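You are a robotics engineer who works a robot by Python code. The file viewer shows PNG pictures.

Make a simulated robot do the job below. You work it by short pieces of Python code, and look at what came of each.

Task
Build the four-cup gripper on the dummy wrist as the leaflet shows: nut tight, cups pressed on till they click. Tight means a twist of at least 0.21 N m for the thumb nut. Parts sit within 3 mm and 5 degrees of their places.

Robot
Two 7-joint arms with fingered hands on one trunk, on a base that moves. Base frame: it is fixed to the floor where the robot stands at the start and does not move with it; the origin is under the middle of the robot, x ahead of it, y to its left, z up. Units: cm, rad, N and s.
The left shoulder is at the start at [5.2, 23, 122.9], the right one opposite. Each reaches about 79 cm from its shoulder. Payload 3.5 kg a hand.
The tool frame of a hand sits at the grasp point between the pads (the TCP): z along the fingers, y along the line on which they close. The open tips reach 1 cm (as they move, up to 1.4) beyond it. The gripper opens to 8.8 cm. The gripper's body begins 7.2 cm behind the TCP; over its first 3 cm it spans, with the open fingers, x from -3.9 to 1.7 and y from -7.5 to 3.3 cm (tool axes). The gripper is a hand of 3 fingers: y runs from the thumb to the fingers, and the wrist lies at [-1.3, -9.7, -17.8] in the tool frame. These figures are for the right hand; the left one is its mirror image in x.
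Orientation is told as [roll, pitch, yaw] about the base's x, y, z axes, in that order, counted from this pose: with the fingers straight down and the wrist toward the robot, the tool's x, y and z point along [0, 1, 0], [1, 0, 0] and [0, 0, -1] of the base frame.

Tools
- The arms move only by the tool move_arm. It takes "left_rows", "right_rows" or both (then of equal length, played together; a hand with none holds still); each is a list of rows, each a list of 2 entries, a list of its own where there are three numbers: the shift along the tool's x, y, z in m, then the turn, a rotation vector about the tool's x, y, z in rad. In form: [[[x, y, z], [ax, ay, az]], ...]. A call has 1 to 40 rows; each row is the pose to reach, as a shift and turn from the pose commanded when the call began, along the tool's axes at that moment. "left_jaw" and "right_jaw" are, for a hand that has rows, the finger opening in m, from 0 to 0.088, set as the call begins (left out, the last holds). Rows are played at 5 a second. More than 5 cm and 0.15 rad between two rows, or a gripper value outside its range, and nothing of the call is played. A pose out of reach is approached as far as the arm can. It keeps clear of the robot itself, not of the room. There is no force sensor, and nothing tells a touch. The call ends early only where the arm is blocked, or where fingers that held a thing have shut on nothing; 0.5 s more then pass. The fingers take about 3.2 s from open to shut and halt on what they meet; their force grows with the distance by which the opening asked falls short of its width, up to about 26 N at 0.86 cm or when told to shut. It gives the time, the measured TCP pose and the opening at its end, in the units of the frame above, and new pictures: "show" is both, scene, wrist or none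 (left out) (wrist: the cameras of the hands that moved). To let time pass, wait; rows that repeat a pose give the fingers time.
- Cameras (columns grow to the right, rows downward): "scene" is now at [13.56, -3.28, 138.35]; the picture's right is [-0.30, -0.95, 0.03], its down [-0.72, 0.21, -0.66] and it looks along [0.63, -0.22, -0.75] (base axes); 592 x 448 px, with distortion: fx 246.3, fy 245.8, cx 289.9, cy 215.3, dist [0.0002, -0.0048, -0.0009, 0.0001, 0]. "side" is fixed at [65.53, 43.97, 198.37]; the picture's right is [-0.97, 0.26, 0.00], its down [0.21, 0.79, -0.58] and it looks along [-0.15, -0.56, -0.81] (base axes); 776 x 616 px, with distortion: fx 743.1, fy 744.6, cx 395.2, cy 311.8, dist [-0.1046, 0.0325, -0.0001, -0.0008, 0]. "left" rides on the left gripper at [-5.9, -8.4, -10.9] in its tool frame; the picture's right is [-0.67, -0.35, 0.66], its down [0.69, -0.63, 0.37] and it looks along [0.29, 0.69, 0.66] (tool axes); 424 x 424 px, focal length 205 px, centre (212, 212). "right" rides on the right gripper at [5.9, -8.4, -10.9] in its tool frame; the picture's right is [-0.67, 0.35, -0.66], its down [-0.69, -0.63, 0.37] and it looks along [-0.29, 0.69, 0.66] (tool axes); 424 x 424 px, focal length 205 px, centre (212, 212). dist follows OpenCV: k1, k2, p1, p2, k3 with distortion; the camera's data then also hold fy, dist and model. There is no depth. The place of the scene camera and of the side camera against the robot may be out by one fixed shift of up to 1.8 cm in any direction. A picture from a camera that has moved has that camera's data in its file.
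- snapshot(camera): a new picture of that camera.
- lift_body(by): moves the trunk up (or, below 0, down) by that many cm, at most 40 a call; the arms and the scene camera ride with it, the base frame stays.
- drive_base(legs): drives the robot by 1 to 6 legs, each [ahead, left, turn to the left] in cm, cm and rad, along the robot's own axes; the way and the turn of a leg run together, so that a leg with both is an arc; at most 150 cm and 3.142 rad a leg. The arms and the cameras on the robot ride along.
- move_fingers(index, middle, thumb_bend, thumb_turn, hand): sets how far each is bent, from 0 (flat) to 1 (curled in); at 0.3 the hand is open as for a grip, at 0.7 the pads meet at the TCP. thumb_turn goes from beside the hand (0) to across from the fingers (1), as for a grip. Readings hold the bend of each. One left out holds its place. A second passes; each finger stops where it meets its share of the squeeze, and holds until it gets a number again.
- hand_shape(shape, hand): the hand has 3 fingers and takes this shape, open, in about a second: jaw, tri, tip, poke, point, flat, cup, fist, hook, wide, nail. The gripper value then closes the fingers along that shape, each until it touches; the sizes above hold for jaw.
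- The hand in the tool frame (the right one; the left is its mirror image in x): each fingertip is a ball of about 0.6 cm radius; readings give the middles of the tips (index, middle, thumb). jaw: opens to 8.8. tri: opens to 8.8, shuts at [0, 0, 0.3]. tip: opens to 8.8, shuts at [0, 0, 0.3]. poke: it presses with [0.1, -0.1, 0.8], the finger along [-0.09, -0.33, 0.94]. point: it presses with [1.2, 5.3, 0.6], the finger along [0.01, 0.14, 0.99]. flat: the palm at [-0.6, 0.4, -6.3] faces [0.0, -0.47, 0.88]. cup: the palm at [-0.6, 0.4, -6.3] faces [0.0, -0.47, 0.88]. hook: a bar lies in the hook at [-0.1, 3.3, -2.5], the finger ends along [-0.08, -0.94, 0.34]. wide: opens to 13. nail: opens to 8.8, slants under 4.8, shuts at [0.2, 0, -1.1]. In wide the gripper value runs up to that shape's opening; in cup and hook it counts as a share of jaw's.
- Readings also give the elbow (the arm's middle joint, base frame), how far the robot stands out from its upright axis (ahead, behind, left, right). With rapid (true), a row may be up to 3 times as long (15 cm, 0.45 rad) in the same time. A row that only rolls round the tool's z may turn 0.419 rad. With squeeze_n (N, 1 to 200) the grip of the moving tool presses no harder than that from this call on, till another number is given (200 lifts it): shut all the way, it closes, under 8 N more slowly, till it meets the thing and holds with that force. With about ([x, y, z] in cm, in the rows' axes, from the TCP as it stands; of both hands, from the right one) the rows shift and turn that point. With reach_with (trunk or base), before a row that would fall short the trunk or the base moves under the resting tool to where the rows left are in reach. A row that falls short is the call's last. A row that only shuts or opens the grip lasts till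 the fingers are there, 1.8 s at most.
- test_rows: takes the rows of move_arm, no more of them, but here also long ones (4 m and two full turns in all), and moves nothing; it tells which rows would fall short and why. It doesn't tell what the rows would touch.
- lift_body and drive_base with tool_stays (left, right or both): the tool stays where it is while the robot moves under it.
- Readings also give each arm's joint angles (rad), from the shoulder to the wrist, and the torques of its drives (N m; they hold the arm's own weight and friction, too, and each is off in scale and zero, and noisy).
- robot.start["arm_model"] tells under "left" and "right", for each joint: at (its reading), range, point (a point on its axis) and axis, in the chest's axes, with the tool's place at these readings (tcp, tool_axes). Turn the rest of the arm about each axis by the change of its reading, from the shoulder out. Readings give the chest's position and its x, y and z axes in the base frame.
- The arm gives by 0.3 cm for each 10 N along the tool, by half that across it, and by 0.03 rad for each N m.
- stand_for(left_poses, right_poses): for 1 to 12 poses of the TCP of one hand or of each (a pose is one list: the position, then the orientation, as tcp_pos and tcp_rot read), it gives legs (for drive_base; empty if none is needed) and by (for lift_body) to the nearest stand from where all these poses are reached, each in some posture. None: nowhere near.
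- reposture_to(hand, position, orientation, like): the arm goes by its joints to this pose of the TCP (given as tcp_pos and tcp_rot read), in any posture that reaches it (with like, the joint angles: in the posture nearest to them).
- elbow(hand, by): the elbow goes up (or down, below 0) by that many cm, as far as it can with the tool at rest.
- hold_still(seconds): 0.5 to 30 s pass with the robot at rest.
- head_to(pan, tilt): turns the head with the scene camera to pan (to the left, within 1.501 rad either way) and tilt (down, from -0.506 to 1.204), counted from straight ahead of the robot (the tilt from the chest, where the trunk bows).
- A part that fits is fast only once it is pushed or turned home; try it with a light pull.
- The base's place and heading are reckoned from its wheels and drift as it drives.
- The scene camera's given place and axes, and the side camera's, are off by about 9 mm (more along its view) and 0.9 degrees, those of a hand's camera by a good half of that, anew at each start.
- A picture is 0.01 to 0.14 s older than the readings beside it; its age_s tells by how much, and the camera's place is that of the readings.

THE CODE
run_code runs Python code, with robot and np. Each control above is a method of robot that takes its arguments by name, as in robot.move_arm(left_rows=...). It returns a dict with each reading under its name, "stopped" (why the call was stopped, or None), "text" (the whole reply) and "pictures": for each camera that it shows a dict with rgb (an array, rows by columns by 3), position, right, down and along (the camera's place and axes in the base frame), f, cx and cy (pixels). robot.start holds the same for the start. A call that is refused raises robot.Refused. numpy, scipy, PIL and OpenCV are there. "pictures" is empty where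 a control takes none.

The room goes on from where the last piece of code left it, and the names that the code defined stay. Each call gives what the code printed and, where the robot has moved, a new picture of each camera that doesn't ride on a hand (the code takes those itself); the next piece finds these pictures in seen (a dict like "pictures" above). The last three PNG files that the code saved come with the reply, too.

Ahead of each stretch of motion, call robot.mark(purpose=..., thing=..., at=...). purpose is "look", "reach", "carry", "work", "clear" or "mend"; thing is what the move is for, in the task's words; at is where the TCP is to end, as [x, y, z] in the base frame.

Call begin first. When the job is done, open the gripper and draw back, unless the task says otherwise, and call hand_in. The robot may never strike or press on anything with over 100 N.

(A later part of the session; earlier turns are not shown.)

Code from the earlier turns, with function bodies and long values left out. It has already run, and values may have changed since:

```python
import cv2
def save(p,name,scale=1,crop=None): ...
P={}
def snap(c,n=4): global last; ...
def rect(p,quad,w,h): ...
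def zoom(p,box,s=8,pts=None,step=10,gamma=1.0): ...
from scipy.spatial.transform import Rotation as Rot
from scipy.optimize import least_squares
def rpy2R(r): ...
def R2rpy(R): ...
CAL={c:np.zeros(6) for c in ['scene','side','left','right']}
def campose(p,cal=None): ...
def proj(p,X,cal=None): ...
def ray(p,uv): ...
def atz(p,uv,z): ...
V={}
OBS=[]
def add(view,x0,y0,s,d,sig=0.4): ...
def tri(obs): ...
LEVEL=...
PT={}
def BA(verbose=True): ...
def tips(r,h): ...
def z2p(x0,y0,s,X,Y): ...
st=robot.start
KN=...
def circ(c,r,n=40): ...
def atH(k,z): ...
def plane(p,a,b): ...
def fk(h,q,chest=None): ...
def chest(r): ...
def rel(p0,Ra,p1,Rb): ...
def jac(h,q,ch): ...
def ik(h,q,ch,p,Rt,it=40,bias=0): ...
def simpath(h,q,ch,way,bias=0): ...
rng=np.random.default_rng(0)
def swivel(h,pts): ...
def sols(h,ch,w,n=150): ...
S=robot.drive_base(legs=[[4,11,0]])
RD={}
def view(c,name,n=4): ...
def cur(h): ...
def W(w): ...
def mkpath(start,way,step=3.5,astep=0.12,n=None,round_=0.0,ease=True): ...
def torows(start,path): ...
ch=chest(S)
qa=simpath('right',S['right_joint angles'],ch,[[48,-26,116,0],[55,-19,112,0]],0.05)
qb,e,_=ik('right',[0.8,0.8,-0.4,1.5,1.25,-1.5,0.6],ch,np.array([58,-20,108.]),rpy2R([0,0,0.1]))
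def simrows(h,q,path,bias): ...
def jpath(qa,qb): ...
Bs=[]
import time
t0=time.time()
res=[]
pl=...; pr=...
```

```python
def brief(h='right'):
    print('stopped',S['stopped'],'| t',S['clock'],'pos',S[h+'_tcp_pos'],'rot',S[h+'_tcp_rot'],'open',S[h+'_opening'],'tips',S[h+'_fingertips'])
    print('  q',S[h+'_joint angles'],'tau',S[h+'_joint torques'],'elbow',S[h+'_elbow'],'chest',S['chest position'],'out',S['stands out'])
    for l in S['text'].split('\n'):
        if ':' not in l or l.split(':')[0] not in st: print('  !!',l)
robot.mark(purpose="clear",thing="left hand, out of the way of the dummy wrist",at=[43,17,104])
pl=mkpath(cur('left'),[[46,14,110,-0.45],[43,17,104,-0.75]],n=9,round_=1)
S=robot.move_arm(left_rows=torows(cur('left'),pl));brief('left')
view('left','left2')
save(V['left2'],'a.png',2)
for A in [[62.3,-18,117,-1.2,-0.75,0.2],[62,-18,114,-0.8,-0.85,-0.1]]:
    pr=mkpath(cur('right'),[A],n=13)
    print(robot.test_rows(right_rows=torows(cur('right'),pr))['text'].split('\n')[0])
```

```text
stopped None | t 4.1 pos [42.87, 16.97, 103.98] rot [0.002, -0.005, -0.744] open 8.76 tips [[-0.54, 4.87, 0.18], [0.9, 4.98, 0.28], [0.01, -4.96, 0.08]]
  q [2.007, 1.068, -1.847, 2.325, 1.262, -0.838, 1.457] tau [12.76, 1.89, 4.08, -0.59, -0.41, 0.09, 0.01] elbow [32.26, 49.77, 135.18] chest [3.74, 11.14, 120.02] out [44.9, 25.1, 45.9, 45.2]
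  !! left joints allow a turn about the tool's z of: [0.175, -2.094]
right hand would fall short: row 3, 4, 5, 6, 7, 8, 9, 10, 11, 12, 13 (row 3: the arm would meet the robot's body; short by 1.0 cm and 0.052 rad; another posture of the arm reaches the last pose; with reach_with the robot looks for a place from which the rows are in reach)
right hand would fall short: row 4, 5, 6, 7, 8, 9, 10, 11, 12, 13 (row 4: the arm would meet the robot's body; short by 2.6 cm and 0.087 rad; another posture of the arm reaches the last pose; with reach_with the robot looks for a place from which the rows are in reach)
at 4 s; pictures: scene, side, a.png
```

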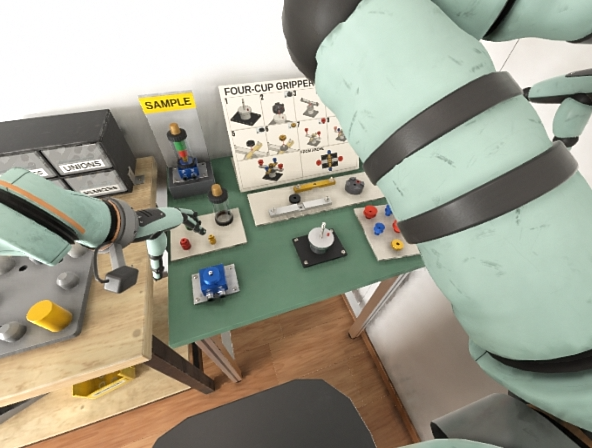

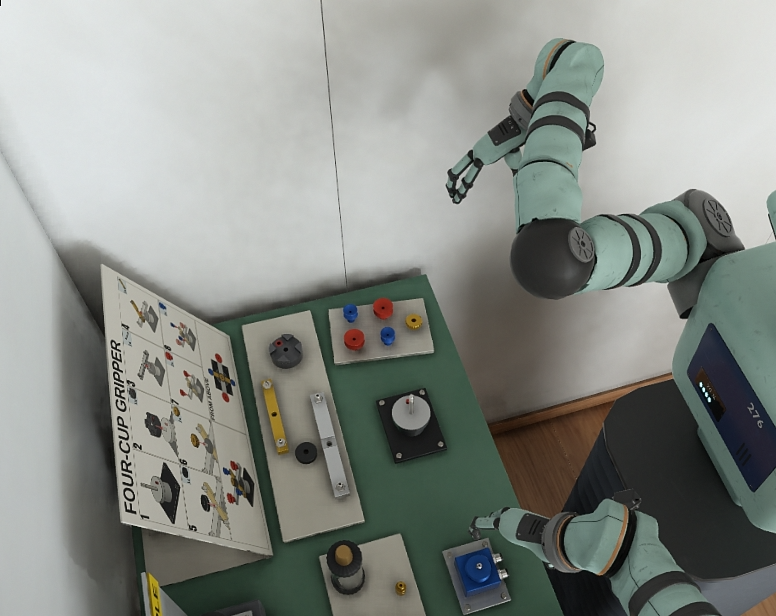

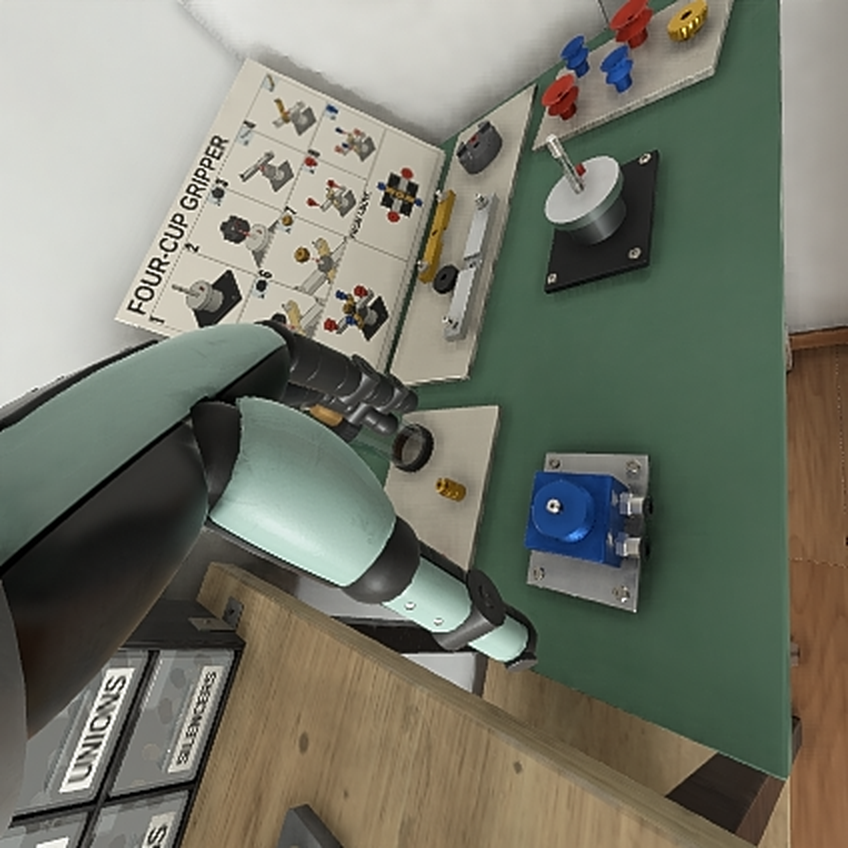

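```python
cands=[
 [[50,-27,114,0,-0.1,-0.1],[62.3,-18,117,-1.2,-0.75,0.2]],
 [[50,-27,114,0,-0.1,-0.1],[62,-18,114,-0.8,-0.85,-0.1]],
 [[52,-27,116,0.1,-0.4,-0.1],[62,-18,114,-0.6,-0.88,-0.3]],
 [[52,-27,116,0.1,-0.4,-0.1],[62,-18,114,-0.4,-0.88,0.0]],
 [[52,-27,116,0.1,-0.4,-0.1],[62,-22,114,-0.6,-0.88,0.2]],
 [[52,-27,116,0.1,-0.4,-0.1],[62,-15,116,-0.3,-0.9,0.3]],
 [[52,-27,116,0.1,-0.4,-0.1],[62,-15,120,0,-1.2,0.0]],
 [[60,-12,122,0,-1.3,0.0]],
 [[60,-8,122,0,-1.3,0.3]],
 [[60,-8,122,-0.6,-1.3,0.8]],
 [[60,-8,118,0.4,-1.0,0.0]],
]
for c in cands:
    pr=mkpath(cur('right'),c,round_=1.5)
    q,em,ym,pts=simrows('right',S['right_joint angles'],pr,0.0)
    best=min(((jpath(q,b[2]),b) for b in Bs[::3]),key=lambda x:x[0][3])
    print(c,len(pr),np.round(q,2),[np.round(x,1) for x in best[0]],'\n   ',robot.test_rows(right_rows=torows(cur('right'),pr))['text'].split('\n')[0][:200])
```

```text
[[50, -27, 114, 0, -0.1, -0.1], [62.3, -18, 117, -1.2, -0.75, 0.2]] 22 [ 0.68 -0.   -0.02  1.88  1.7   1.19  2.71] [np.float64(15.3), array([ 62.3, -25. ,  98. ]), array([ 67.6,  -4.7, 129.4]), np.float64(62.5)] 
    every row is in reach
[[50, -27, 114, 0, -0.1, -0.1], [62, -18, 114, -0.8, -0.85, -0.1]] 19 [ 0.67 -0.16  0.09  1.88  1.67  1.16  2.9 ] [np.float64(17.0), array([ 62., -25.,  98.]), array([ 67.6,  -4.7, 128.5]), np.float64(64.8)] 
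    every row is in reach
[[52, -27, 116, 0.1, -0.4, -0.1], [62, -18, 114, -0.6, -0.88, -0.3]] 17 [ 0.76 -0.4   0.33  1.86  1.58  0.96  3.  ] [np.float64(18.4), array([ 62., -25.,  98.]), array([ 68. ,  -4.4, 130.2]), np.float64(68.2)] 
    right hand would fall short: row 11 (row 11: the arm would meet the robot's body; short by 0.9 cm and 0.052 rad; another posture of the arm reaches the last pose; with reach_with the robot looks for a
[[52, -27, 116, 0.1, -0.4, -0.1], [62, -18, 114, -0.4, -0.88, 0.0]] 15 [ 0.76 -0.4   0.54  2.11  2.56  1.02  2.25] [np.float64(21.6), array([ 59.5, -25.1,  98. ]), array([ 65.6,  -5.2, 135.2]), np.float64(82.7)] 
    right hand would fall short: row 10 (row 10: the arm would meet the robot's body; short by 0.5 cm and 0.017 rad; another posture of the arm reaches the last pose; with reach_with the robot looks for a
[[52, -27, 116, 0.1, -0.4, -0.1], [62, -22, 114, -0.6, -0.88, 0.2]] 17 [ 0.84 -0.4   0.77  2.11  2.85  1.03  1.85] [np.float64(24.3), array([ 57.7, -31. ,  98. ]), array([ 65.6,  -6.7, 137.7]), np.float64(89.9)] 
    right hand would fall short: row 13 (row 13: the arm would meet the robot's body; short by 1.0 cm and 0.07 rad; another posture of the arm reaches the last pose; with reach_with the robot looks for a 
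[[52, -27, 116, 0.1, -0.4, -0.1], [62, -15, 116, -0.3, -0.9, 0.3]] 15 [ 0.95 -0.4   0.83  2.14  2.86  1.45  1.75] [np.float64(26.0), array([ 57.5, -32.2,  98. ]), array([ 66.1,  -7.5, 140.3]), np.float64(98.8)] 
    right hand would fall short: row 11, 15 (row 11: the arm would meet the robot's body; short by 1.8 cm and 0.07 rad; another posture of the arm reaches the last pose; with reach_with the robot looks fo
[[52, -27, 116, 0.1, -0.4, -0.1], [62, -15, 120, 0, -1.2, 0.0]] 16 [0.54 0.23 0.17 2.13 2.86 0.87 3.  ] [np.float64(12.1), array([ 60.2, -25. ,  98. ]), array([ 64.5,  -6.6, 132.1]), np.float64(64.3)] 
    right hand would fall short: row 11, 13, 14, 15, 16 (row 11: the arm would meet the robot's body; short by 1.7 cm and 0.087 rad; another posture of the arm reaches the last pose; with reach_with the r
[[60, -12, 122, 0, -1.3, 0.0]] 14 [0.53 0.11 0.13 2.2  2.86 0.8  3.  ] [np.float64(10.2), array([ 58.8, -25. ,  98. ]), array([ 64.2,  -4.5, 132. ]), np.float64(63.4)] 
    right hand would fall short: row 3, 4, 5, 6, 7, 8, 9, 10, 11, 12, 13, 14 (row 3: the arm would meet the robot's body; short by 1.8 cm and 0.07 rad; another posture of the arm reaches the last pose; wi
[[60, -8, 122, 0, -1.3, 0.3]] 14 [ 0.57 -0.05  0.33  2.26  2.86  1.05  2.48] [np.float64(15.2), array([ 57.5, -25. ,  98. ]), array([ 64.5,  -5.6, 134.8]), np.float64(74.7)] 
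    right hand would fall short: row 2, 3, 4, 5, 6, 7, 8, 9, 10, 11, 12, 13, 14 (row 2: the arm would meet the robot's body; short by 1.0 cm and 0.035 rad; another posture of the arm reaches the last pose
[[60, -8, 122, -0.6, -1.3, 0.8]] 18 [ 0.51  0.41 -0.01  2.17  2.86  0.65  3.  ] [np.float64(9.4), array([ 58.8, -25. ,  98. ]), array([ 64. ,  -5.4, 131.3]), np.float64(56.4)] 
    right hand would fall short: row 3, 4, 5, 6, 7, 8, 9, 10, 11, 12, 13, 14, 15, 16, 17, 18 (row 3: the arm would meet the robot's body; short by 1.5 cm and 0.07 rad; another posture of the arm reaches t
[[60, -8, 118, 0.4, -1.0, 0.0]] 13 [ 1.02 -0.4   0.94  2.21  2.86  1.66  1.91] [np.float64(27.7), array([ 55.8, -35.4,  98. ]), array([ 66.2,  -8.6, 141.8]), np.float64(106.1)] 
    right hand would fall short: row 2, 3, 4, 5, 6, 7, 8, 9, 10, 11, 12, 13 (row 2: the arm would meet the robot's body; short by 0.9 cm and 0.035 rad; another posture of the arm reaches the last pose; wi
at 4 s; pictures: scene, side
```

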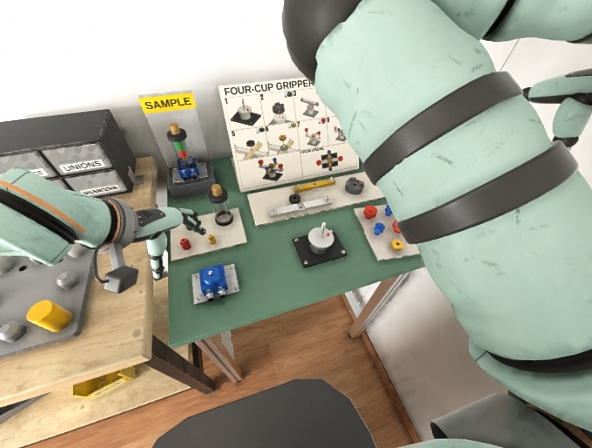

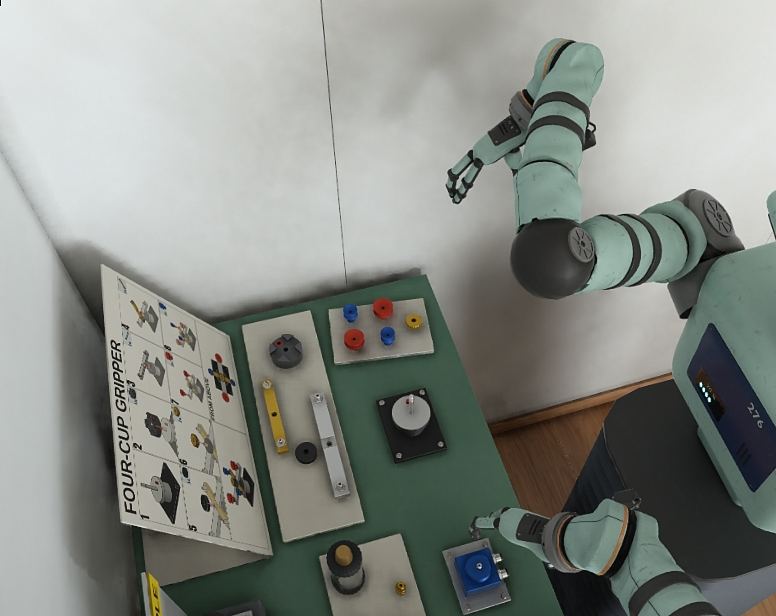

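```python
robot.mark(purpose="reach",thing="hub",at=[62.3,-18,117])
pr=mkpath(cur('right'),cands[0],round_=1.5)
S=robot.move_arm(right_rows=torows(cur('right'),pr));brief()
view('right','right2');view('side','side2')
ch=chest(S);q=np.array(S['right_joint angles'])
for w in [[63,-24,100,0.3]]:
    for o in sols('right',ch,w,50):
        if o[0]==0 and 30<o[1]<110: print(int(o[1]),np.round(o[2],2),np.round(o[3]),[np.round(x,1) for x in jpath(q,o[2])])
```

```text
stopped None | t 9.0 pos [62.29, -18.17, 117.16] rot [-1.202, -0.752, 0.203] open 8.78 tips [[0.53, 4.81, 0.21], [-0.9, 5.04, 0.33], [0.05, -5.0, 0.07]]
  q [0.696, 0.213, -0.183, 1.895, 1.719, 1.442, 2.735] tau [10.92, 3.51, 2.75, 3.73, -0.47, -0.46, 0.0] elbow [28.35, -15.81, 97.54] chest [3.76, 11.11, 120.06] out [63.3, 25.1, 45.9, 33.1]
  !! right joints allow a turn about the tool's z of: [0.175, -2.443]
31 [ 0.75  0.68  0.06  1.45  1.36 -1.82  0.41] [ 29. -29. 104.] [np.float64(16.4), array([ 62., -24., 100.]), array([ 67.4,  -4.8, 131.5]), np.float64(63.5)]
33 [ 0.75  0.7   0.03  1.45  1.37 -1.79  0.41] [ 29. -29. 105.] [np.float64(16.4), array([ 62., -24., 100.]), array([ 67.3,  -4.7, 131.4]), np.float64(63.4)]
35 [ 0.75  0.73 -0.    1.45  1.38 -1.77  0.42] [ 28. -30. 105.] [np.float64(16.4), array([ 62., -24., 100.]), array([ 67.2,  -4.6, 131.3]), np.float64(63.3)]
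44 [ 0.76  0.83 -0.12  1.45  1.44 -1.66  0.44] [ 28. -32. 107.] [np.float64(16.4), array([ 62., -24., 100.]), array([ 67. ,  -4.1, 130.9]), np.float64(63.1)]
44 [ 0.76  0.83 -0.12  1.45  1.44 -1.66  0.44] [ 28. -32. 107.] [np.float64(16.4), array([ 62., -24., 100.]), array([ 67. ,  -4.1, 130.9]), np.float64(63.1)]
72 [ 0.88  1.13 -0.58  1.45  1.61 -1.29  0.46] [ 27. -36. 114.] [np.float64(18.3), array([ 62., -24., 100.]), array([ 66.4,  -1.3, 130.4]), np.float64(65.3)]
81 [ 0.97  1.21 -0.77  1.46  1.66 -1.16  0.45] [ 27. -37. 117.] [np.float64(19.7), array([ 62., -24., 100.]), array([ 66.1,   0.5, 130.5]), np.float64(67.7)]
at 9 s; pictures: scene, side
```

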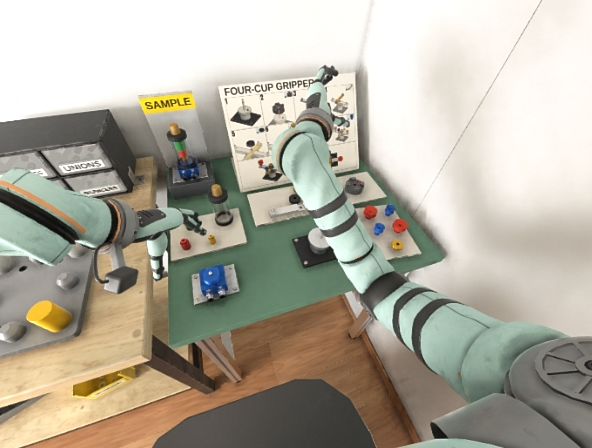

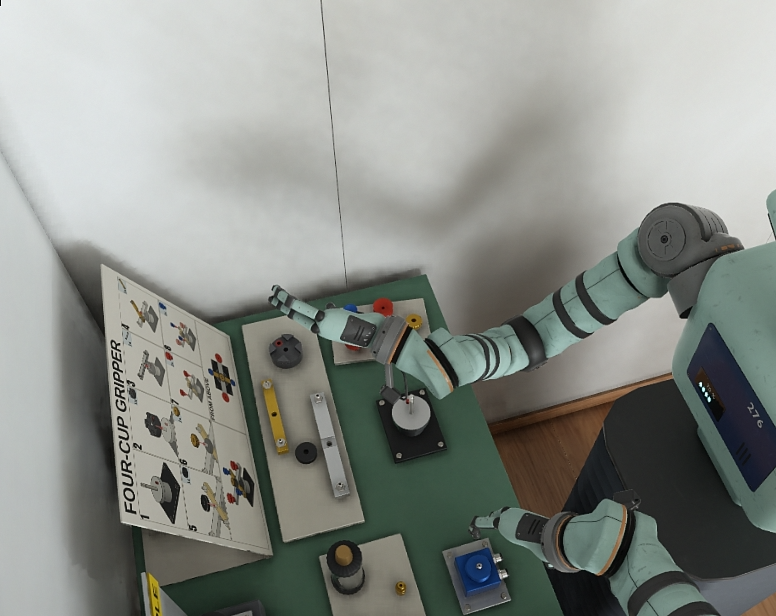

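```python
robot.mark(purpose="reach",thing="hub",at=[63,-24,100])
S=robot.reposture_to(hand='right',position=[63,-24,100],orientation=[0,0,0.3],like=[0.79,0.95,-0.3,1.45,1.5,-1.52,0.45]);brief()
view('right','right3');view('side','side3');view('scene','scene3');view('left','left3')
save(V['right3'],'a.png',2.5)
```

```text
stopped None | t 12.7 pos [63.1, -23.91, 99.99] rot [0.006, -0.001, 0.299] open 8.78 tips [[0.53, 4.81, 0.21], [-0.9, 5.04, 0.33], [0.05, -5.0, 0.07]]
  q [0.784, 0.963, -0.29, 1.468, 1.517, -1.518, 0.471] tau [12.29, 9.58, 6.18, 1.96, -0.1, 0.27, 0.03] elbow [27.0, -34.3, 109.53] chest [3.77, 10.96, 120.13] out [65.7, 25.1, 45.8, 53.0]
at 13 s; pictures: scene, side, a.png
```

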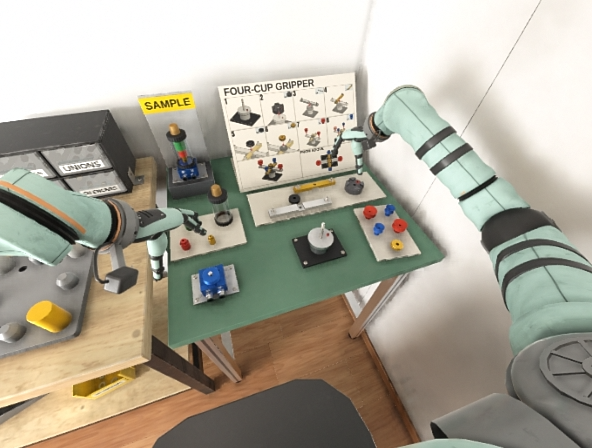

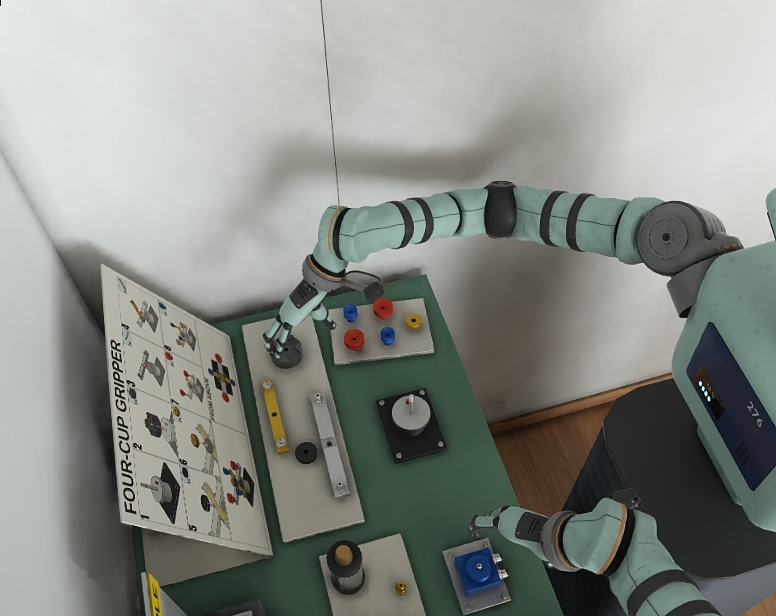

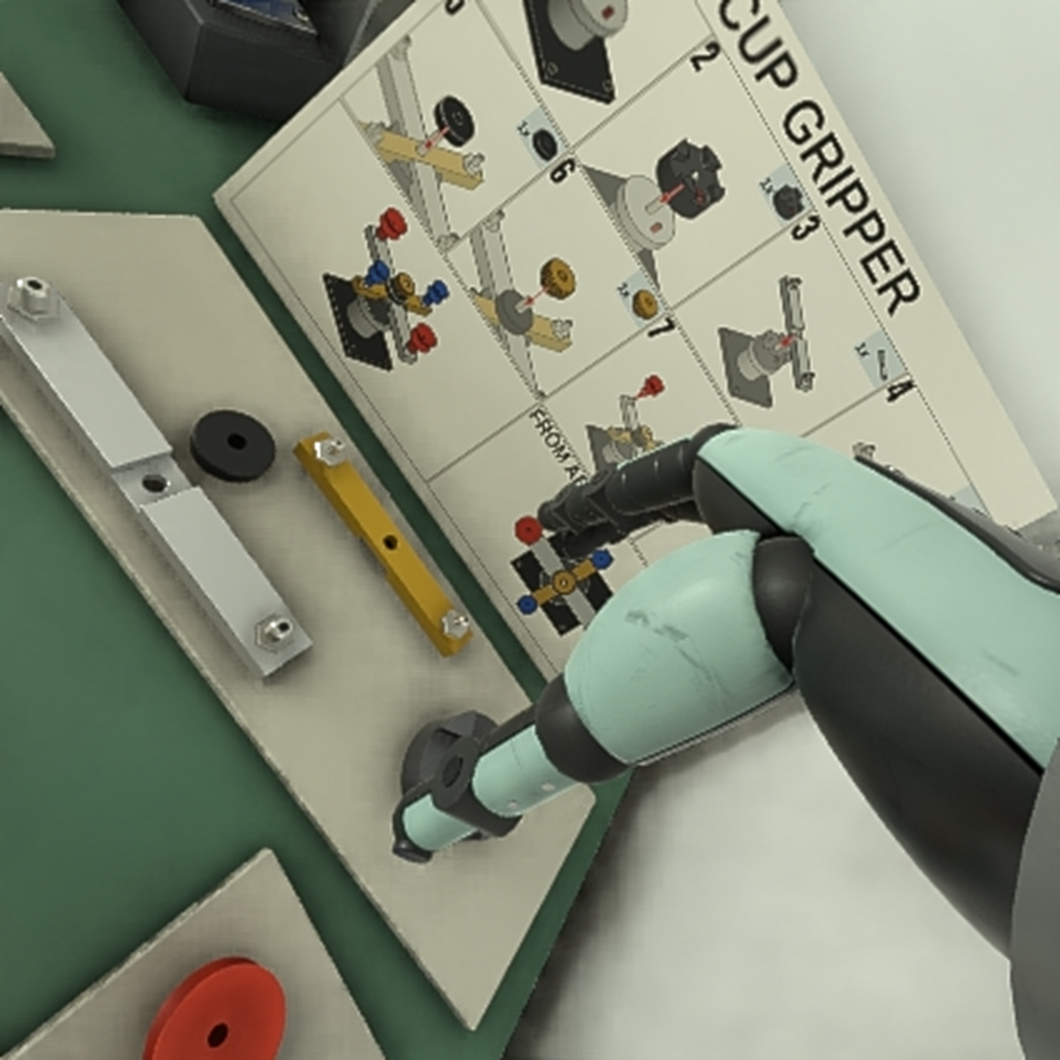

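```python
n1,C1=plane(P['side'],(321,0),(346,285))
for uv in [(541,0),(412,212)]:
    C,d=ray(V['scene3'],uv);print('seam',C+d*((C1-C)@n1)/(d@n1))
print('baseboard',atz(V['side3'],(560,419),0),atz(V['side3'],(600,407),0))
A_=np.array(list(PT.values()))
zoom(V['right3'],(0,80,250,424),4,proj(V['right3'],A_)).save('a.png')
zoom(V['left3'],(190,0,380,200),6,proj(V['left3'],A_)).save('b.png')
zoom(V['scene3'],(240,140,430,275),7,proj(V['scene3'],np.r_[A_,tips(S,'right')])).save('c.png')
```

```text
seam [ 52.276 -44.468 133.882]
seam [ 52.537 -43.757  85.386]
baseboard [ -7.693 -44.054   0.   ] [-20.982 -44.595   0.   ]
at 13 s; pictures: a.png, b.png, c.png
```

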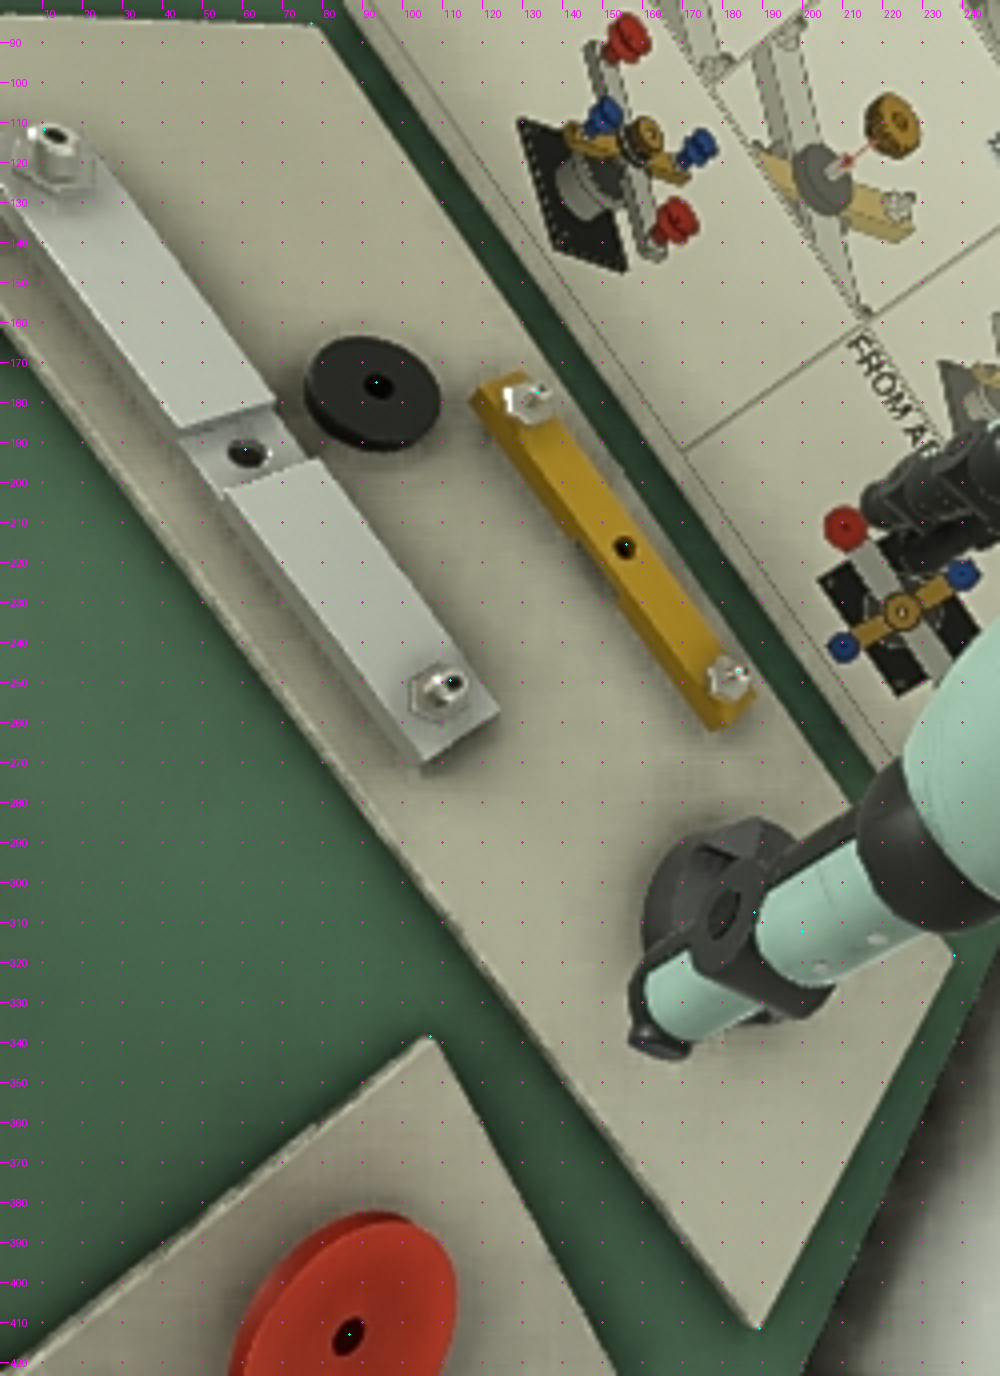

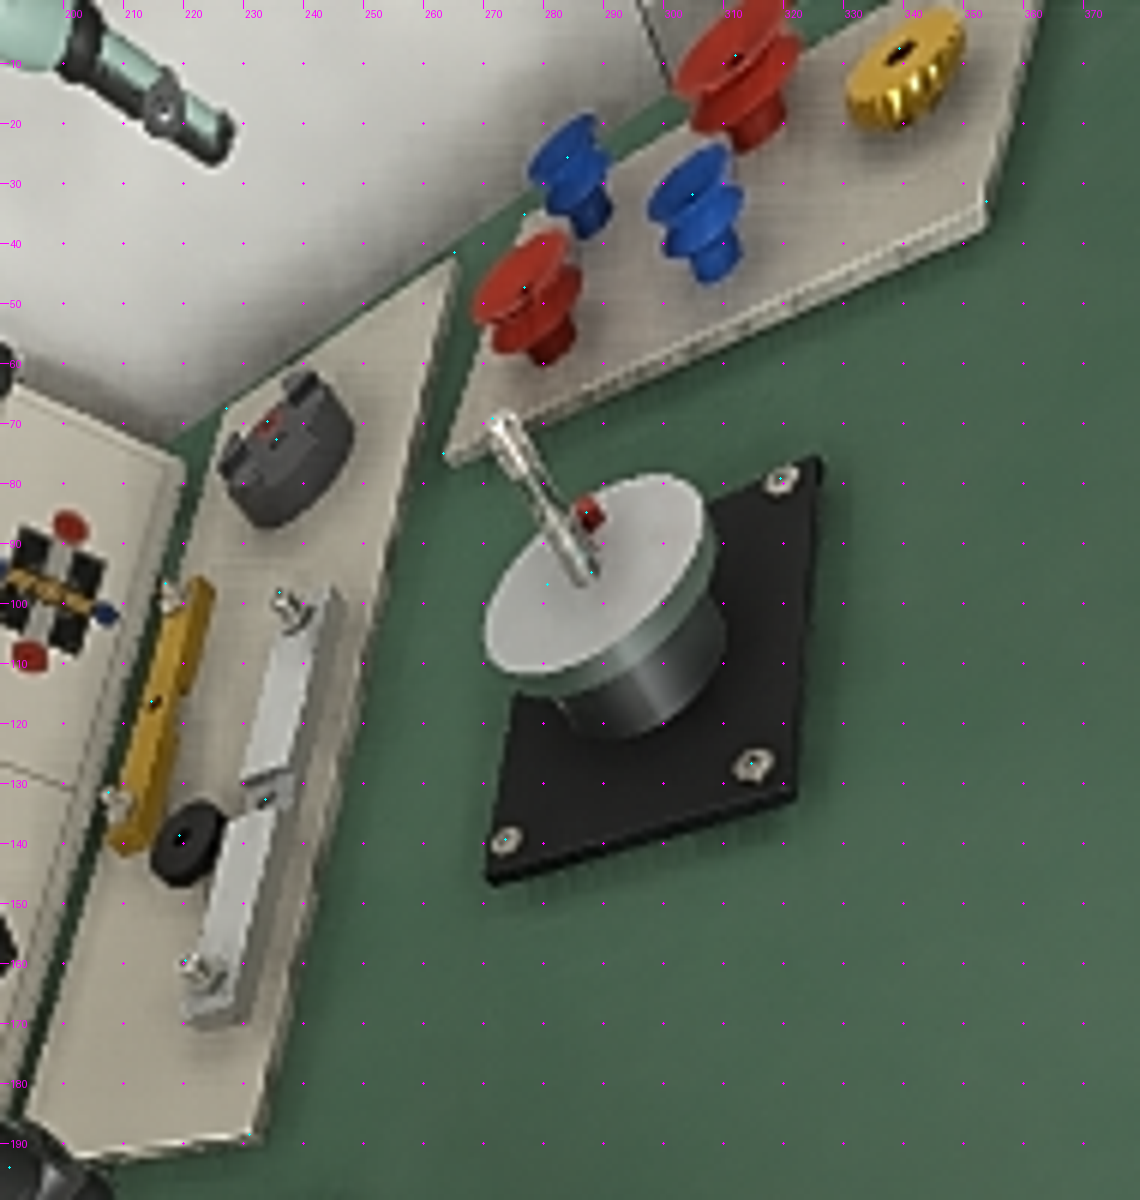

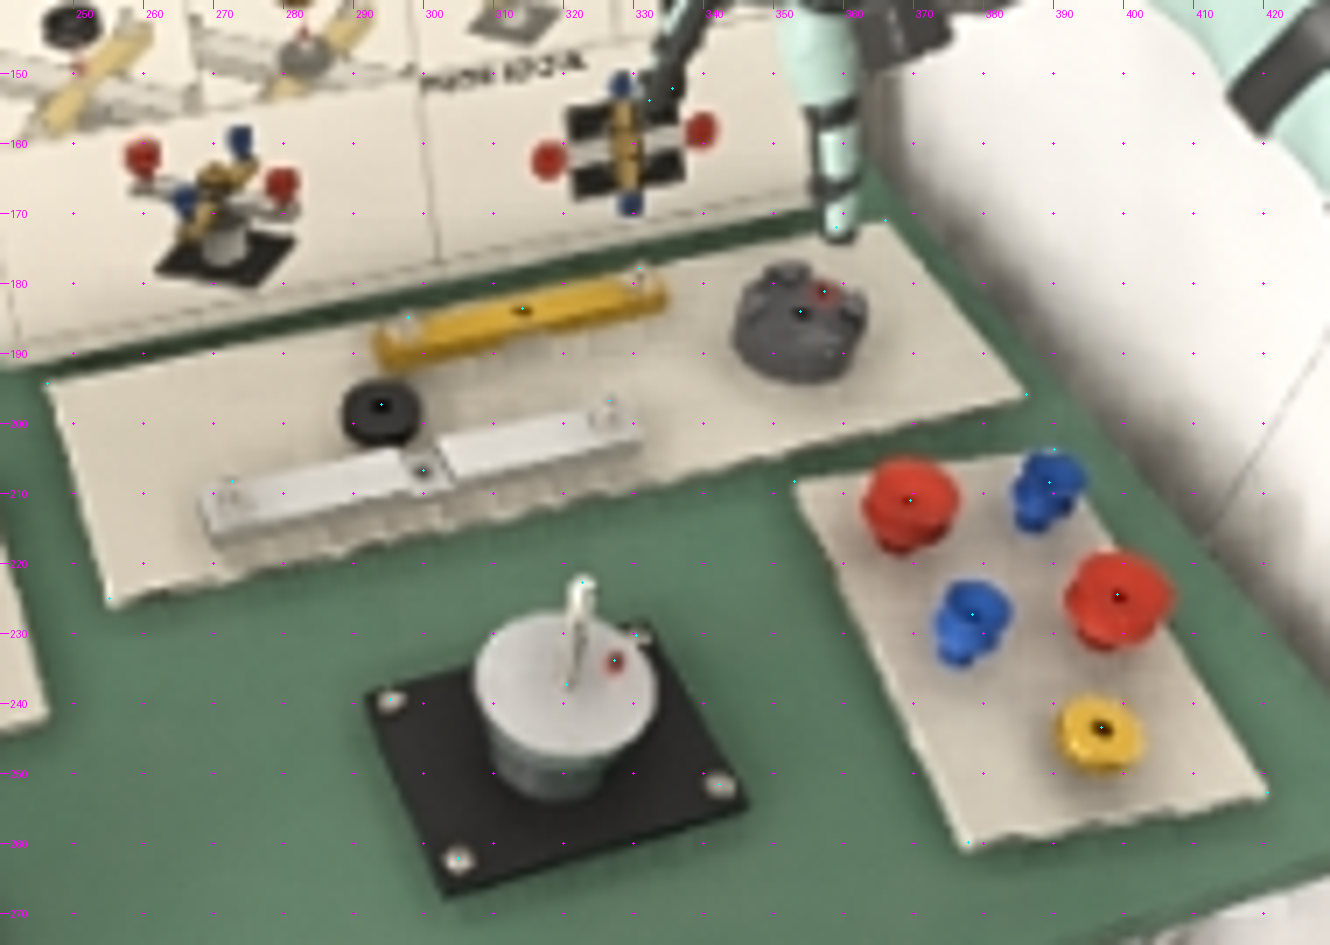

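```python
add('right3',0,80,4,dict(sB=(55,135),sA=(454,683),sh=(247,453),wa=(378,386),yh=(625,548),yB=(541,391),yA=(741,673),t1d=(318,26),t1a=(955,957),t1b=(759,1330),t2a=(432,1034),R1=(348,1336)),0.5)
add('left3',190,0,6,dict(R1=(525,290),R2=(736,61),nut=(901,53),yh=(154,703),wa=(181,839),sh=(265,801),sA=(279,596),sB=(187,963),s2=(781,480),s3=(753,765),s4=(506,840),pin=(588,514),tip=(500,419),t1c=(253,1133),t1b=(455,257),t2a=(446,459),hubr=(268,423)),0.5)
add('scene3',240,140,7,dict(hub=(801,314),hubr=(824,293),yh=(523,311),sh=(423,471),wa=(382,406),R1=(910,501),R2=(1119,596),B1=(972,615),B2=(1050,483),nut=(1102,728),s4=(391,700),s3=(458,860),s2=(719,786),pin=(615,662),tip=(583,583),t1d=(48,385),t1c=(110,605),t1b=(1024,394),t1a=(886,223),t2a=(795,484),t2c=(1267,793),t2d=(965,849)),0.5)
OBS[:]=[o for o in OBS if o[1]!='fl']
for i,o in enumerate(OBS):
    if o[1] in('tip',) or (o[1] in ('sA','sB','yA','yB') and o[0] in('scene0','right0')): OBS[i]=(o[0],o[1],o[2],1.0)
ODO=np.zeros(3)
def campose(p,cal=None):
    if cal is None: cal=(CAL[p['cam']],ODO,p.get('dv',np.zeros(6)))
    c,odo,dv=cal
    if '_R' not in p:
        R=np.array([p['right'],p['down'],p['along']]).T;u,s,vt=np.linalg.svd(R);p['_R']=u@vt
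    R=p['_R'];c=c+dv
    C,R=np.array(p['position'])+R@c[:3], R@Rot.from_rotvec(c[3:]).as_matrix()
    if p.get('pre'):
        Z=Rot.from_rotvec([0,0,odo[2]]).as_matrix();C=Z@C+[odo[0],odo[1],0];R=Z@R
    return C,R
for c in['scene','left','right']:V[c+'0']['pre']=True
def BA(show=()):
    global ODO
    names=sorted({o[1] for o in OBS if sum(q[1]==o[1] for q in OBS)>1}); ix={n:i for i,n in enumerate(names)}
    cams=list(CAL)
    X0=np.array([tri([(o[0],o[2]) for o in OBS if o[1]==n]) for n in names])
    byv={}
    for o in OBS:
        if o[1] in ix: byv.setdefault(o[0],[]).append(o)
    vs=[v for v in byv if V[v]['cam']!='side'];n0=27+6*len(vs)
    def f(x):
        cal={c:x[6*i:6*i+6] for i,c in enumerate(cams)};odo=x[24:27];dv={v:x[27+6*i:33+6*i] for i,v in enumerate(vs)};X=x[n0:].reshape(-1,3);r=[]
        for v,os_ in byv.items():
            e=(proj(V[v],X[[ix[o[1]] for o in os_]],(cal[V[v]['cam']],odo,dv.get(v,np.zeros(6))))-np.array([o[2] for o in os_]))/np.array([o[3] for o in os_])[:,None]
            r.append(e.ravel())
        for v,Xk,uv,s in KN:
            if v=='side0': Xk=Rot.from_rotvec([0,0,odo[2]]).apply(Xk)+[odo[0],odo[1],0]
            r.append((proj(V[v],Xk,(cal[V[v]['cam']],np.zeros(3),np.zeros(6)))-uv)/s)
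        for c in cams:
            h=c in('left','right'); r.append(cal[c][:3]/(0.4 if h else 1.0)); r.append(cal[c][3:]/(0.008 if h else 0.012))
        r.append(odo/[0.3,0.3,0.006])
        for v in vs: r.append(dv[v]/[.04,.04,.04,.0012,.0012,.0012])
        for g in LEVEL:
            z=np.array([X[ix[n],2] for n in g if n in ix]); r.append((z-z.mean())/0.03)
        return np.concatenate(r)
    s=least_squares(f,np.r_[np.concatenate([CAL[c] for c in cams]),ODO,np.concatenate([V[v].get('dv',np.zeros(6)) for v in vs]),X0.ravel()],loss='soft_l1',f_scale=2,x_scale='jac',max_nfev=25)
    for i,c in enumerate(cams): CAL[c]=s.x[6*i:6*i+6]
    ODO=s.x[24:27]
    for i,v in enumerate(vs): V[v]['dv']=s.x[27+6*i:33+6*i]
    X=s.x[n0:].reshape(-1,3)
    sd=np.sqrt(np.diag(np.linalg.inv(s.jac.T@s.jac)))
    for n in names: PT[n]=X[ix[n]]
    for i,c in enumerate(cams): print(c,CAL[c],sd[6*i:6*i+6])
    print('odo',ODO,'cost',s.cost,len(s.fun))
    for n in names:
        if show=='all' or n in show: print(n,PT[n],sd[n0+3*ix[n]:][:3],[round(float(np.linalg.norm(proj(V[o[0]],PT[n])-o[2])),1) for o in OBS if o[1]==n])
BA('all')
```

```text
scene [ 1.454  0.053 -0.9   -0.003 -0.008 -0.005] [0.238 0.237 0.158 0.003 0.003 0.003]
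side [ 0.084 -0.684  1.335  0.002 -0.006  0.001] [0.369 0.35  0.243 0.003 0.003 0.002]
left [-0.027  0.406  0.686 -0.004 -0.006  0.012] [0.07  0.068 0.11  0.003 0.003 0.002]
right [ 0.103 -0.346  0.42  -0.009  0.002  0.005] [0.066 0.066 0.116 0.003 0.003 0.002]
odo [-0.007 -0.01  -0.001] cost 37.34512033868782 403
B1 [ 48.19  -28.892  88.336] [0.121 0.102 0.132] [0.0, 0.0, 0.1, 0.2]
B2 [ 53.443 -35.517  88.336] [0.136 0.111 0.133] [0.1, 0.2, 0.2, 0.2]
R1 [ 54.118 -29.565  88.316] [0.114 0.088 0.122] [0.2, 0.0, 0.0, 0.1, 0.2, 0.2, 0.2]
R2 [ 47.536 -34.858  88.307] [0.125 0.11  0.123] [0.0, 0.0, 0.1, 0.2, 0.2]
hub [ 66.249 -30.905  87.743] [0.139 0.098 0.135] [0.1, 0.1, 0.1, 0.3, 0.1]
hubr [ 67.215 -32.582  87.741] [0.143 0.102 0.134] [0.1, 0.0, 0.1, 0.1, 0.1, 0.1]
nut [ 42.718 -31.363  87.445] [0.117 0.112 0.134] [0.2, 0.1, 0.1, 0.1, 0.1]
pin [ 48.645 -14.078  90.255] [0.095 0.079 0.116] [0.1, 0.2, 0.2, 0.1, 0.1, 0.1]
s1 [ 52.295 -17.158  86.105] [0.105 0.082 0.114] [0.2, 0.3, 0.1, 0.2]
s2 [ 45.097 -17.36   86.103] [0.097 0.087 0.113] [0.2, 0.1, 0.1, 0.2, 0.1, 0.1]
s3 [44.82  -7.181 86.106] [0.089 0.08  0.113] [0.2, 0.1, 0.2, 0.1, 0.1, 0.1]
s4 [52.013 -6.99  86.112] [0.094 0.077 0.113] [0.1, 0.2, 0.1, 0.2, 0.1]
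sA [ 62.657 -19.983  88.457] [0.112 0.075 0.116] [0.1, 0.0, 0.4, 1.3, 0.0, 0.2]
sB [62.434 -3.606 88.457] [0.096 0.072 0.113] [0.3, 0.3, 0.5, 1.0, 0.2, 0.2]
sh [ 62.544 -11.805  86.52 ] [0.105 0.07  0.127] [0.4, 0.2, 0.1, 0.4, 0.4, 0.3, 0.3]
t1a [ 73.228 -39.522  85.774] [0.163 0.117 0.121] [0.2, 0.1, 0.1, 0.1, 0.2, 0.2]
t1b [ 60.363 -39.642  85.782] [0.141 0.116 0.121] [0.3, 0.5, 0.1, 0.2, 0.2, 0.5]
t1c [59.958  2.126 85.77 ] [0.101 0.076 0.119] [0.4, 0.3, 0.4, 0.3, 0.5, 0.6]
t1d [72.798  2.277 85.775] [0.116 0.086 0.119] [0.1, 0.6, 0.1, 0.2, 0.5, 0.1]
t2a [ 58.386 -27.073  85.766] [0.117 0.085 0.12 ] [0.4, 0.2, 0.6, 0.1, 0.5, 0.4, 0.3]
t2b [ 56.989 -38.954  85.778] [0.152 0.122 0.121] [0.2, 0.3]
t2c [ 39.306 -36.883  85.775] [0.132 0.122 0.121] [0.1, 0.4, 0.4, 0.1]
t2d [ 40.489 -25.039  85.763] [0.127 0.115 0.121] [0.6, 0.6, 0.6]
tip [ 48.58  -12.191  95.287] [0.116 0.103 0.151] [0.3, 1.2, 0.3, 0.7, 0.9, 0.3]
wa [ 66.487 -11.196  86.836] [0.111 0.072 0.127] [0.1, 0.4, 0.1, 0.2, 0.2, 0.3, 0.1]
yA [ 70.509 -24.758  88.274] [0.136 0.088 0.132] [0.3, 0.1, 0.5, 0.2]
yB [ 70.136 -13.503  88.285] [0.12  0.079 0.13 ] [0.2, 0.2, 0.1, 0.5]
yh [ 70.368 -19.128  87.155] [0.13  0.081 0.137] [0.2, 0.2, 0.3, 0.2, 0.6, 0.1, 0.1]
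at 13 s; pictures: none, as the robot has not moved
```

```python
CMD=[np.array([63,-24,100.]),rpy2R([0,0,0.3])]
def elbowcheck(path):
    global ch
    ch=chest(S);q=np.array(S['right_joint angles']);out=[]
    for p,R in path:
        q,e,pts=ik('right',q,ch,p,R)
        Sx,E,Wr=pts[1],pts[3],pts[5];u=(Wr-Sx)/np.linalg.norm(Wr-Sx);c=Sx+u*((E-Sx)@u);r=np.linalg.norm(E-c)
        out.append([E[1],c[1]-r*np.sqrt(1-u[1]**2),Wr[1],E[2],swivel('right',pts),e])
    out=np.array(out);print('elbow y min %.1f (worst %.1f) wrist y %.1f elbow z %.1f swivel end %.0f err %.3f q'%(*out[:,:4].min(0),out[-1,4],out[:,5].max()),np.round(q,2));return out
def go(way,jaw=None,sq=None,dry=False,quiet=False,hold=0,**kw):
    global S,CMD
    path=mkpath(tuple(CMD),way,**kw);path=path+[path[-1]]*hold;rows=torows(CMD,path)
    if dry:
        elbowcheck(path);print(len(rows),robot.test_rows(right_rows=rows)['text'].split('\n')[0]);return
    a={}
    if jaw is not None:a['right_jaw']=jaw/100
    if sq is not None:a['squeeze_n']=sq
    S=robot.move_arm(right_rows=rows,**a)
    CMD=list(path[-1])
    p,R=cur('right')
    if not quiet or S['stopped']: brief()
    print('  err',p-CMD[0],Rot.from_matrix(R@CMD[1].T).as_rotvec(),S['right_opening'],S['right_joint torques'] if quiet else '')
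    if S['stopped']: CMD=[p,R]
way=[[65.8,-27.5,96.5,0.25],[66.23,-30.8,92.5,0.22]]
o=elbowcheck(mkpath(tuple(CMD),way,round_=1,step=2.5))
if o[:,0].min()>-35.3:
    robot.mark(purpose="reach",thing="hub",at=[66.23,-30.8,87.6])
    go(way,jaw=7.6,round_=1,step=2.5)
    view('right','right4');view('side','side4');view('scene','scene4')
    zoom(V['right4'],(60,110,300,380),4,proj(V['right4'],np.r_[np.array(list(PT.values())),tips(S,'right')])).save('a.png')
```

```text
elbow y min -33.8 (worst -36.8) wrist y -34.2 elbow z 107.7 swivel end 52 err 0.000 q [ 0.8   0.86 -0.27  1.06  1.4  -1.29  0.12]
stopped None | t 14.3 pos [66.14, -30.81, 92.27] rot [0.003, 0.006, 0.219] open 7.56 tips [[0.43, 4.34, 0.42], [-0.92, 4.42, 0.35], [0.06, -4.42, 0.17]]
  q [0.787, 0.871, -0.272, 1.084, 1.412, -1.293, 0.141] tau [12.16, 10.6, 5.27, 3.07, -0.11, 0.35, 0.05] elbow [28.27, -32.56, 107.56] chest [3.8, 10.94, 120.13] out [68.7, 25.1, 45.7, 51.9]
  !! right joints allow a turn about the tool's z of: [1.92, -0.524]
  err [-0.09 -0.01 -0.23] [ 0.002  0.007 -0.001] 7.56
at 14 s; pictures: scene, side, a.png
```

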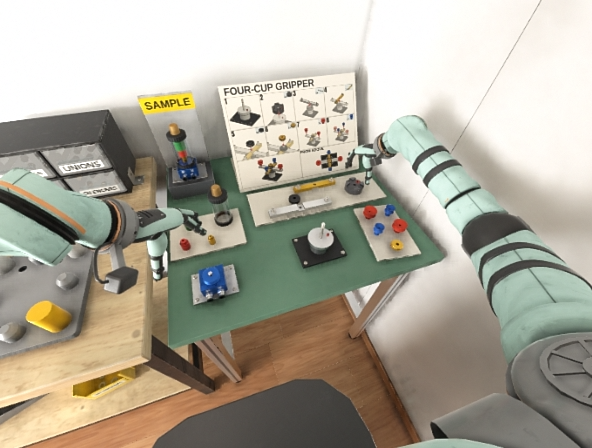

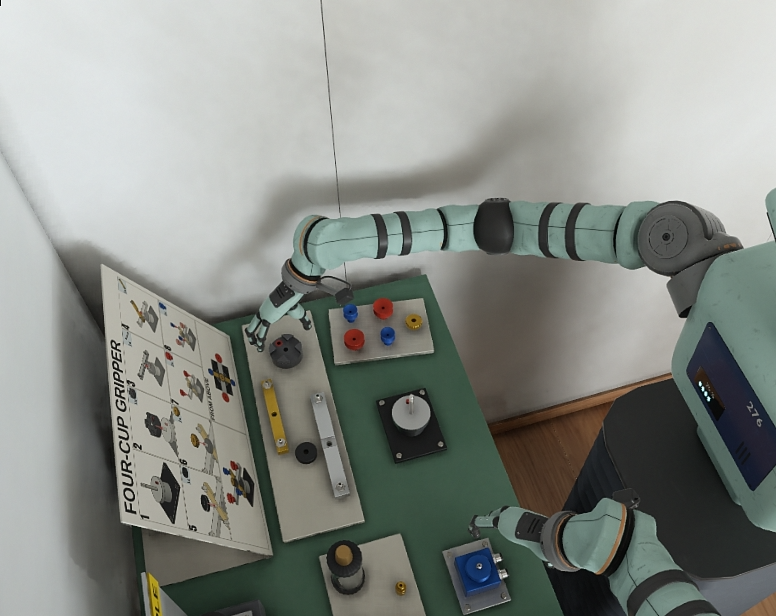

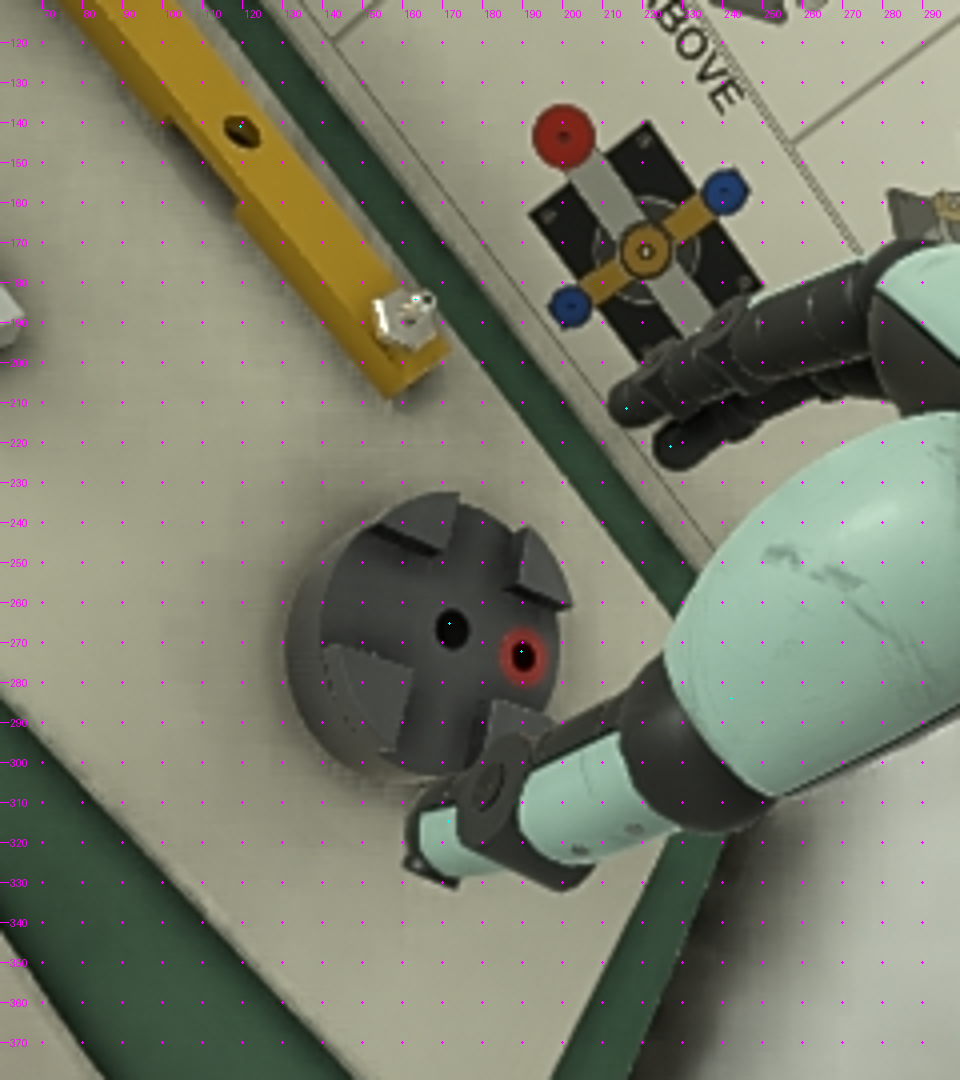

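```python
def blob(p,uv,r,chan=None,frac=0.5,ret=False):
    # centre of the dark spot near uv
    s=8;x0,y0=int(round(uv[0]))-r,int(round(uv[1]))-r
    g=p['rgb'].astype(np.float32);g=g.max(2) if chan is None else g[:,:,chan]
    g=cv2.resize(g[y0:y0+2*r+1,x0:x0+2*r+1],None,fx=s,fy=s,interpolation=cv2.INTER_CUBIC)
    yy,xx=np.mgrid[:g.shape[0],:g.shape[1]];d=np.hypot(xx-g.shape[1]/2,yy-g.shape[0]/2)/s
    gs=cv2.GaussianBlur(g,(0,0),4)
    k=np.unravel_index(np.argmin(np.where(d<r*.5,gs,1e9)),g.shape);lo=gs[k];hi=np.percentile(g[(d>r*.75)&(d<r)],30)
    m=(g<lo+frac*(hi-lo)).astype(np.uint8);_,lab=cv2.connectedComponents(m);m=lab==lab[k]
    c=np.array([x0+(xx[m].mean()+.5)/s-.5,y0+(yy[m].mean()+.5)/s-.5])
    if ret:
        cn=cv2.findContours(m.astype(np.uint8),cv2.RETR_EXTERNAL,cv2.CHAIN_APPROX_NONE)[0][0][::6,0]
        return c,(cn+.5)/s-.5+[x0,y0]
    return c
def auto(v,d,sig=0.4):
    for k,r in d.items():
        uv=proj(V[v],PT[k]);c,cn=blob(V[v],uv,r,ret=True);OBS.append((v,k,c,sig))
        X=np.array([atz(V[v],u,PT[k][2]) for u in cn]);print(k,c-uv,'hole radius',np.linalg.norm(X-X.mean(0),axis=1).mean().round(3))
auto('right4',dict(hub=9,hubr=6,yh=7))
add('right4',60,110,4,dict(yA=(426,300)),0.6)
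BA(['hub','hubr','t1a','tip','pin'])
p=V['right4']
b=atz(p,z2p(60,110,4,436,557),PT['hub'][2]);print(b,[atz(p,z2p(60,110,4,455,553),PT['hub'][2]+h) for h in(.5,.6,.7,.8)])
M=np.r_[circ(PT['hub'],2.8),circ(atH('hub',PT['t1a'][2]),2.8),circ(PT['hub']+[0,0,.6],2.8)]
zoom(p,(115,220,215,320),10,proj(p,M),gamma=.7).save('a.png')
```

```text
hub [0.763 1.592] hole radius 0.402
hubr [0.409 1.317] hole radius 0.277
yh [0.436 1.421] hole radius 0.401
scene [ 1.41   0.048 -0.912 -0.003 -0.007 -0.005] [0.234 0.237 0.157 0.003 0.003 0.002]
side [ 0.108 -0.715  1.303  0.002 -0.006  0.002] [0.361 0.349 0.235 0.003 0.003 0.002]
left [-0.035  0.417  0.691 -0.003 -0.005  0.012] [0.069 0.068 0.11  0.002 0.003 0.002]
right [ 0.086 -0.367  0.398 -0.01   0.003  0.005] [0.064 0.062 0.115 0.002 0.002 0.002]
odo [-0.032 -0.013 -0.001] cost 42.573721598177045 417
hub [ 66.222 -31.     87.711] [0.12  0.079 0.132] [0.1, 0.2, 0.1, 0.3, 0.1, 0.2]
hubr [ 67.181 -32.66   87.71 ] [0.125 0.084 0.131] [0.2, 0.1, 0.0, 0.1, 0.1, 0.1, 0.1]
pin [ 48.628 -14.112  90.24 ] [0.088 0.075 0.114] [0.1, 0.2, 0.1, 0.1, 0.1, 0.1]
t1a [ 73.207 -39.615  85.755] [0.146 0.102 0.118] [0.2, 0.2, 0.1, 0.1, 0.3, 0.3]
tip [ 48.564 -12.222  95.276] [0.111 0.101 0.151] [0.3, 1.2, 0.3, 0.7, 0.9, 0.3]
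[ 66.991 -29.63   87.711] [array([ 67.103, -29.763,  88.211]), array([ 67.037, -29.744,  88.311]), array([ 66.972, -29.724,  88.411]), array([ 66.906, -29.705,  88.511])]
at 14 s; pictures: a.png
```

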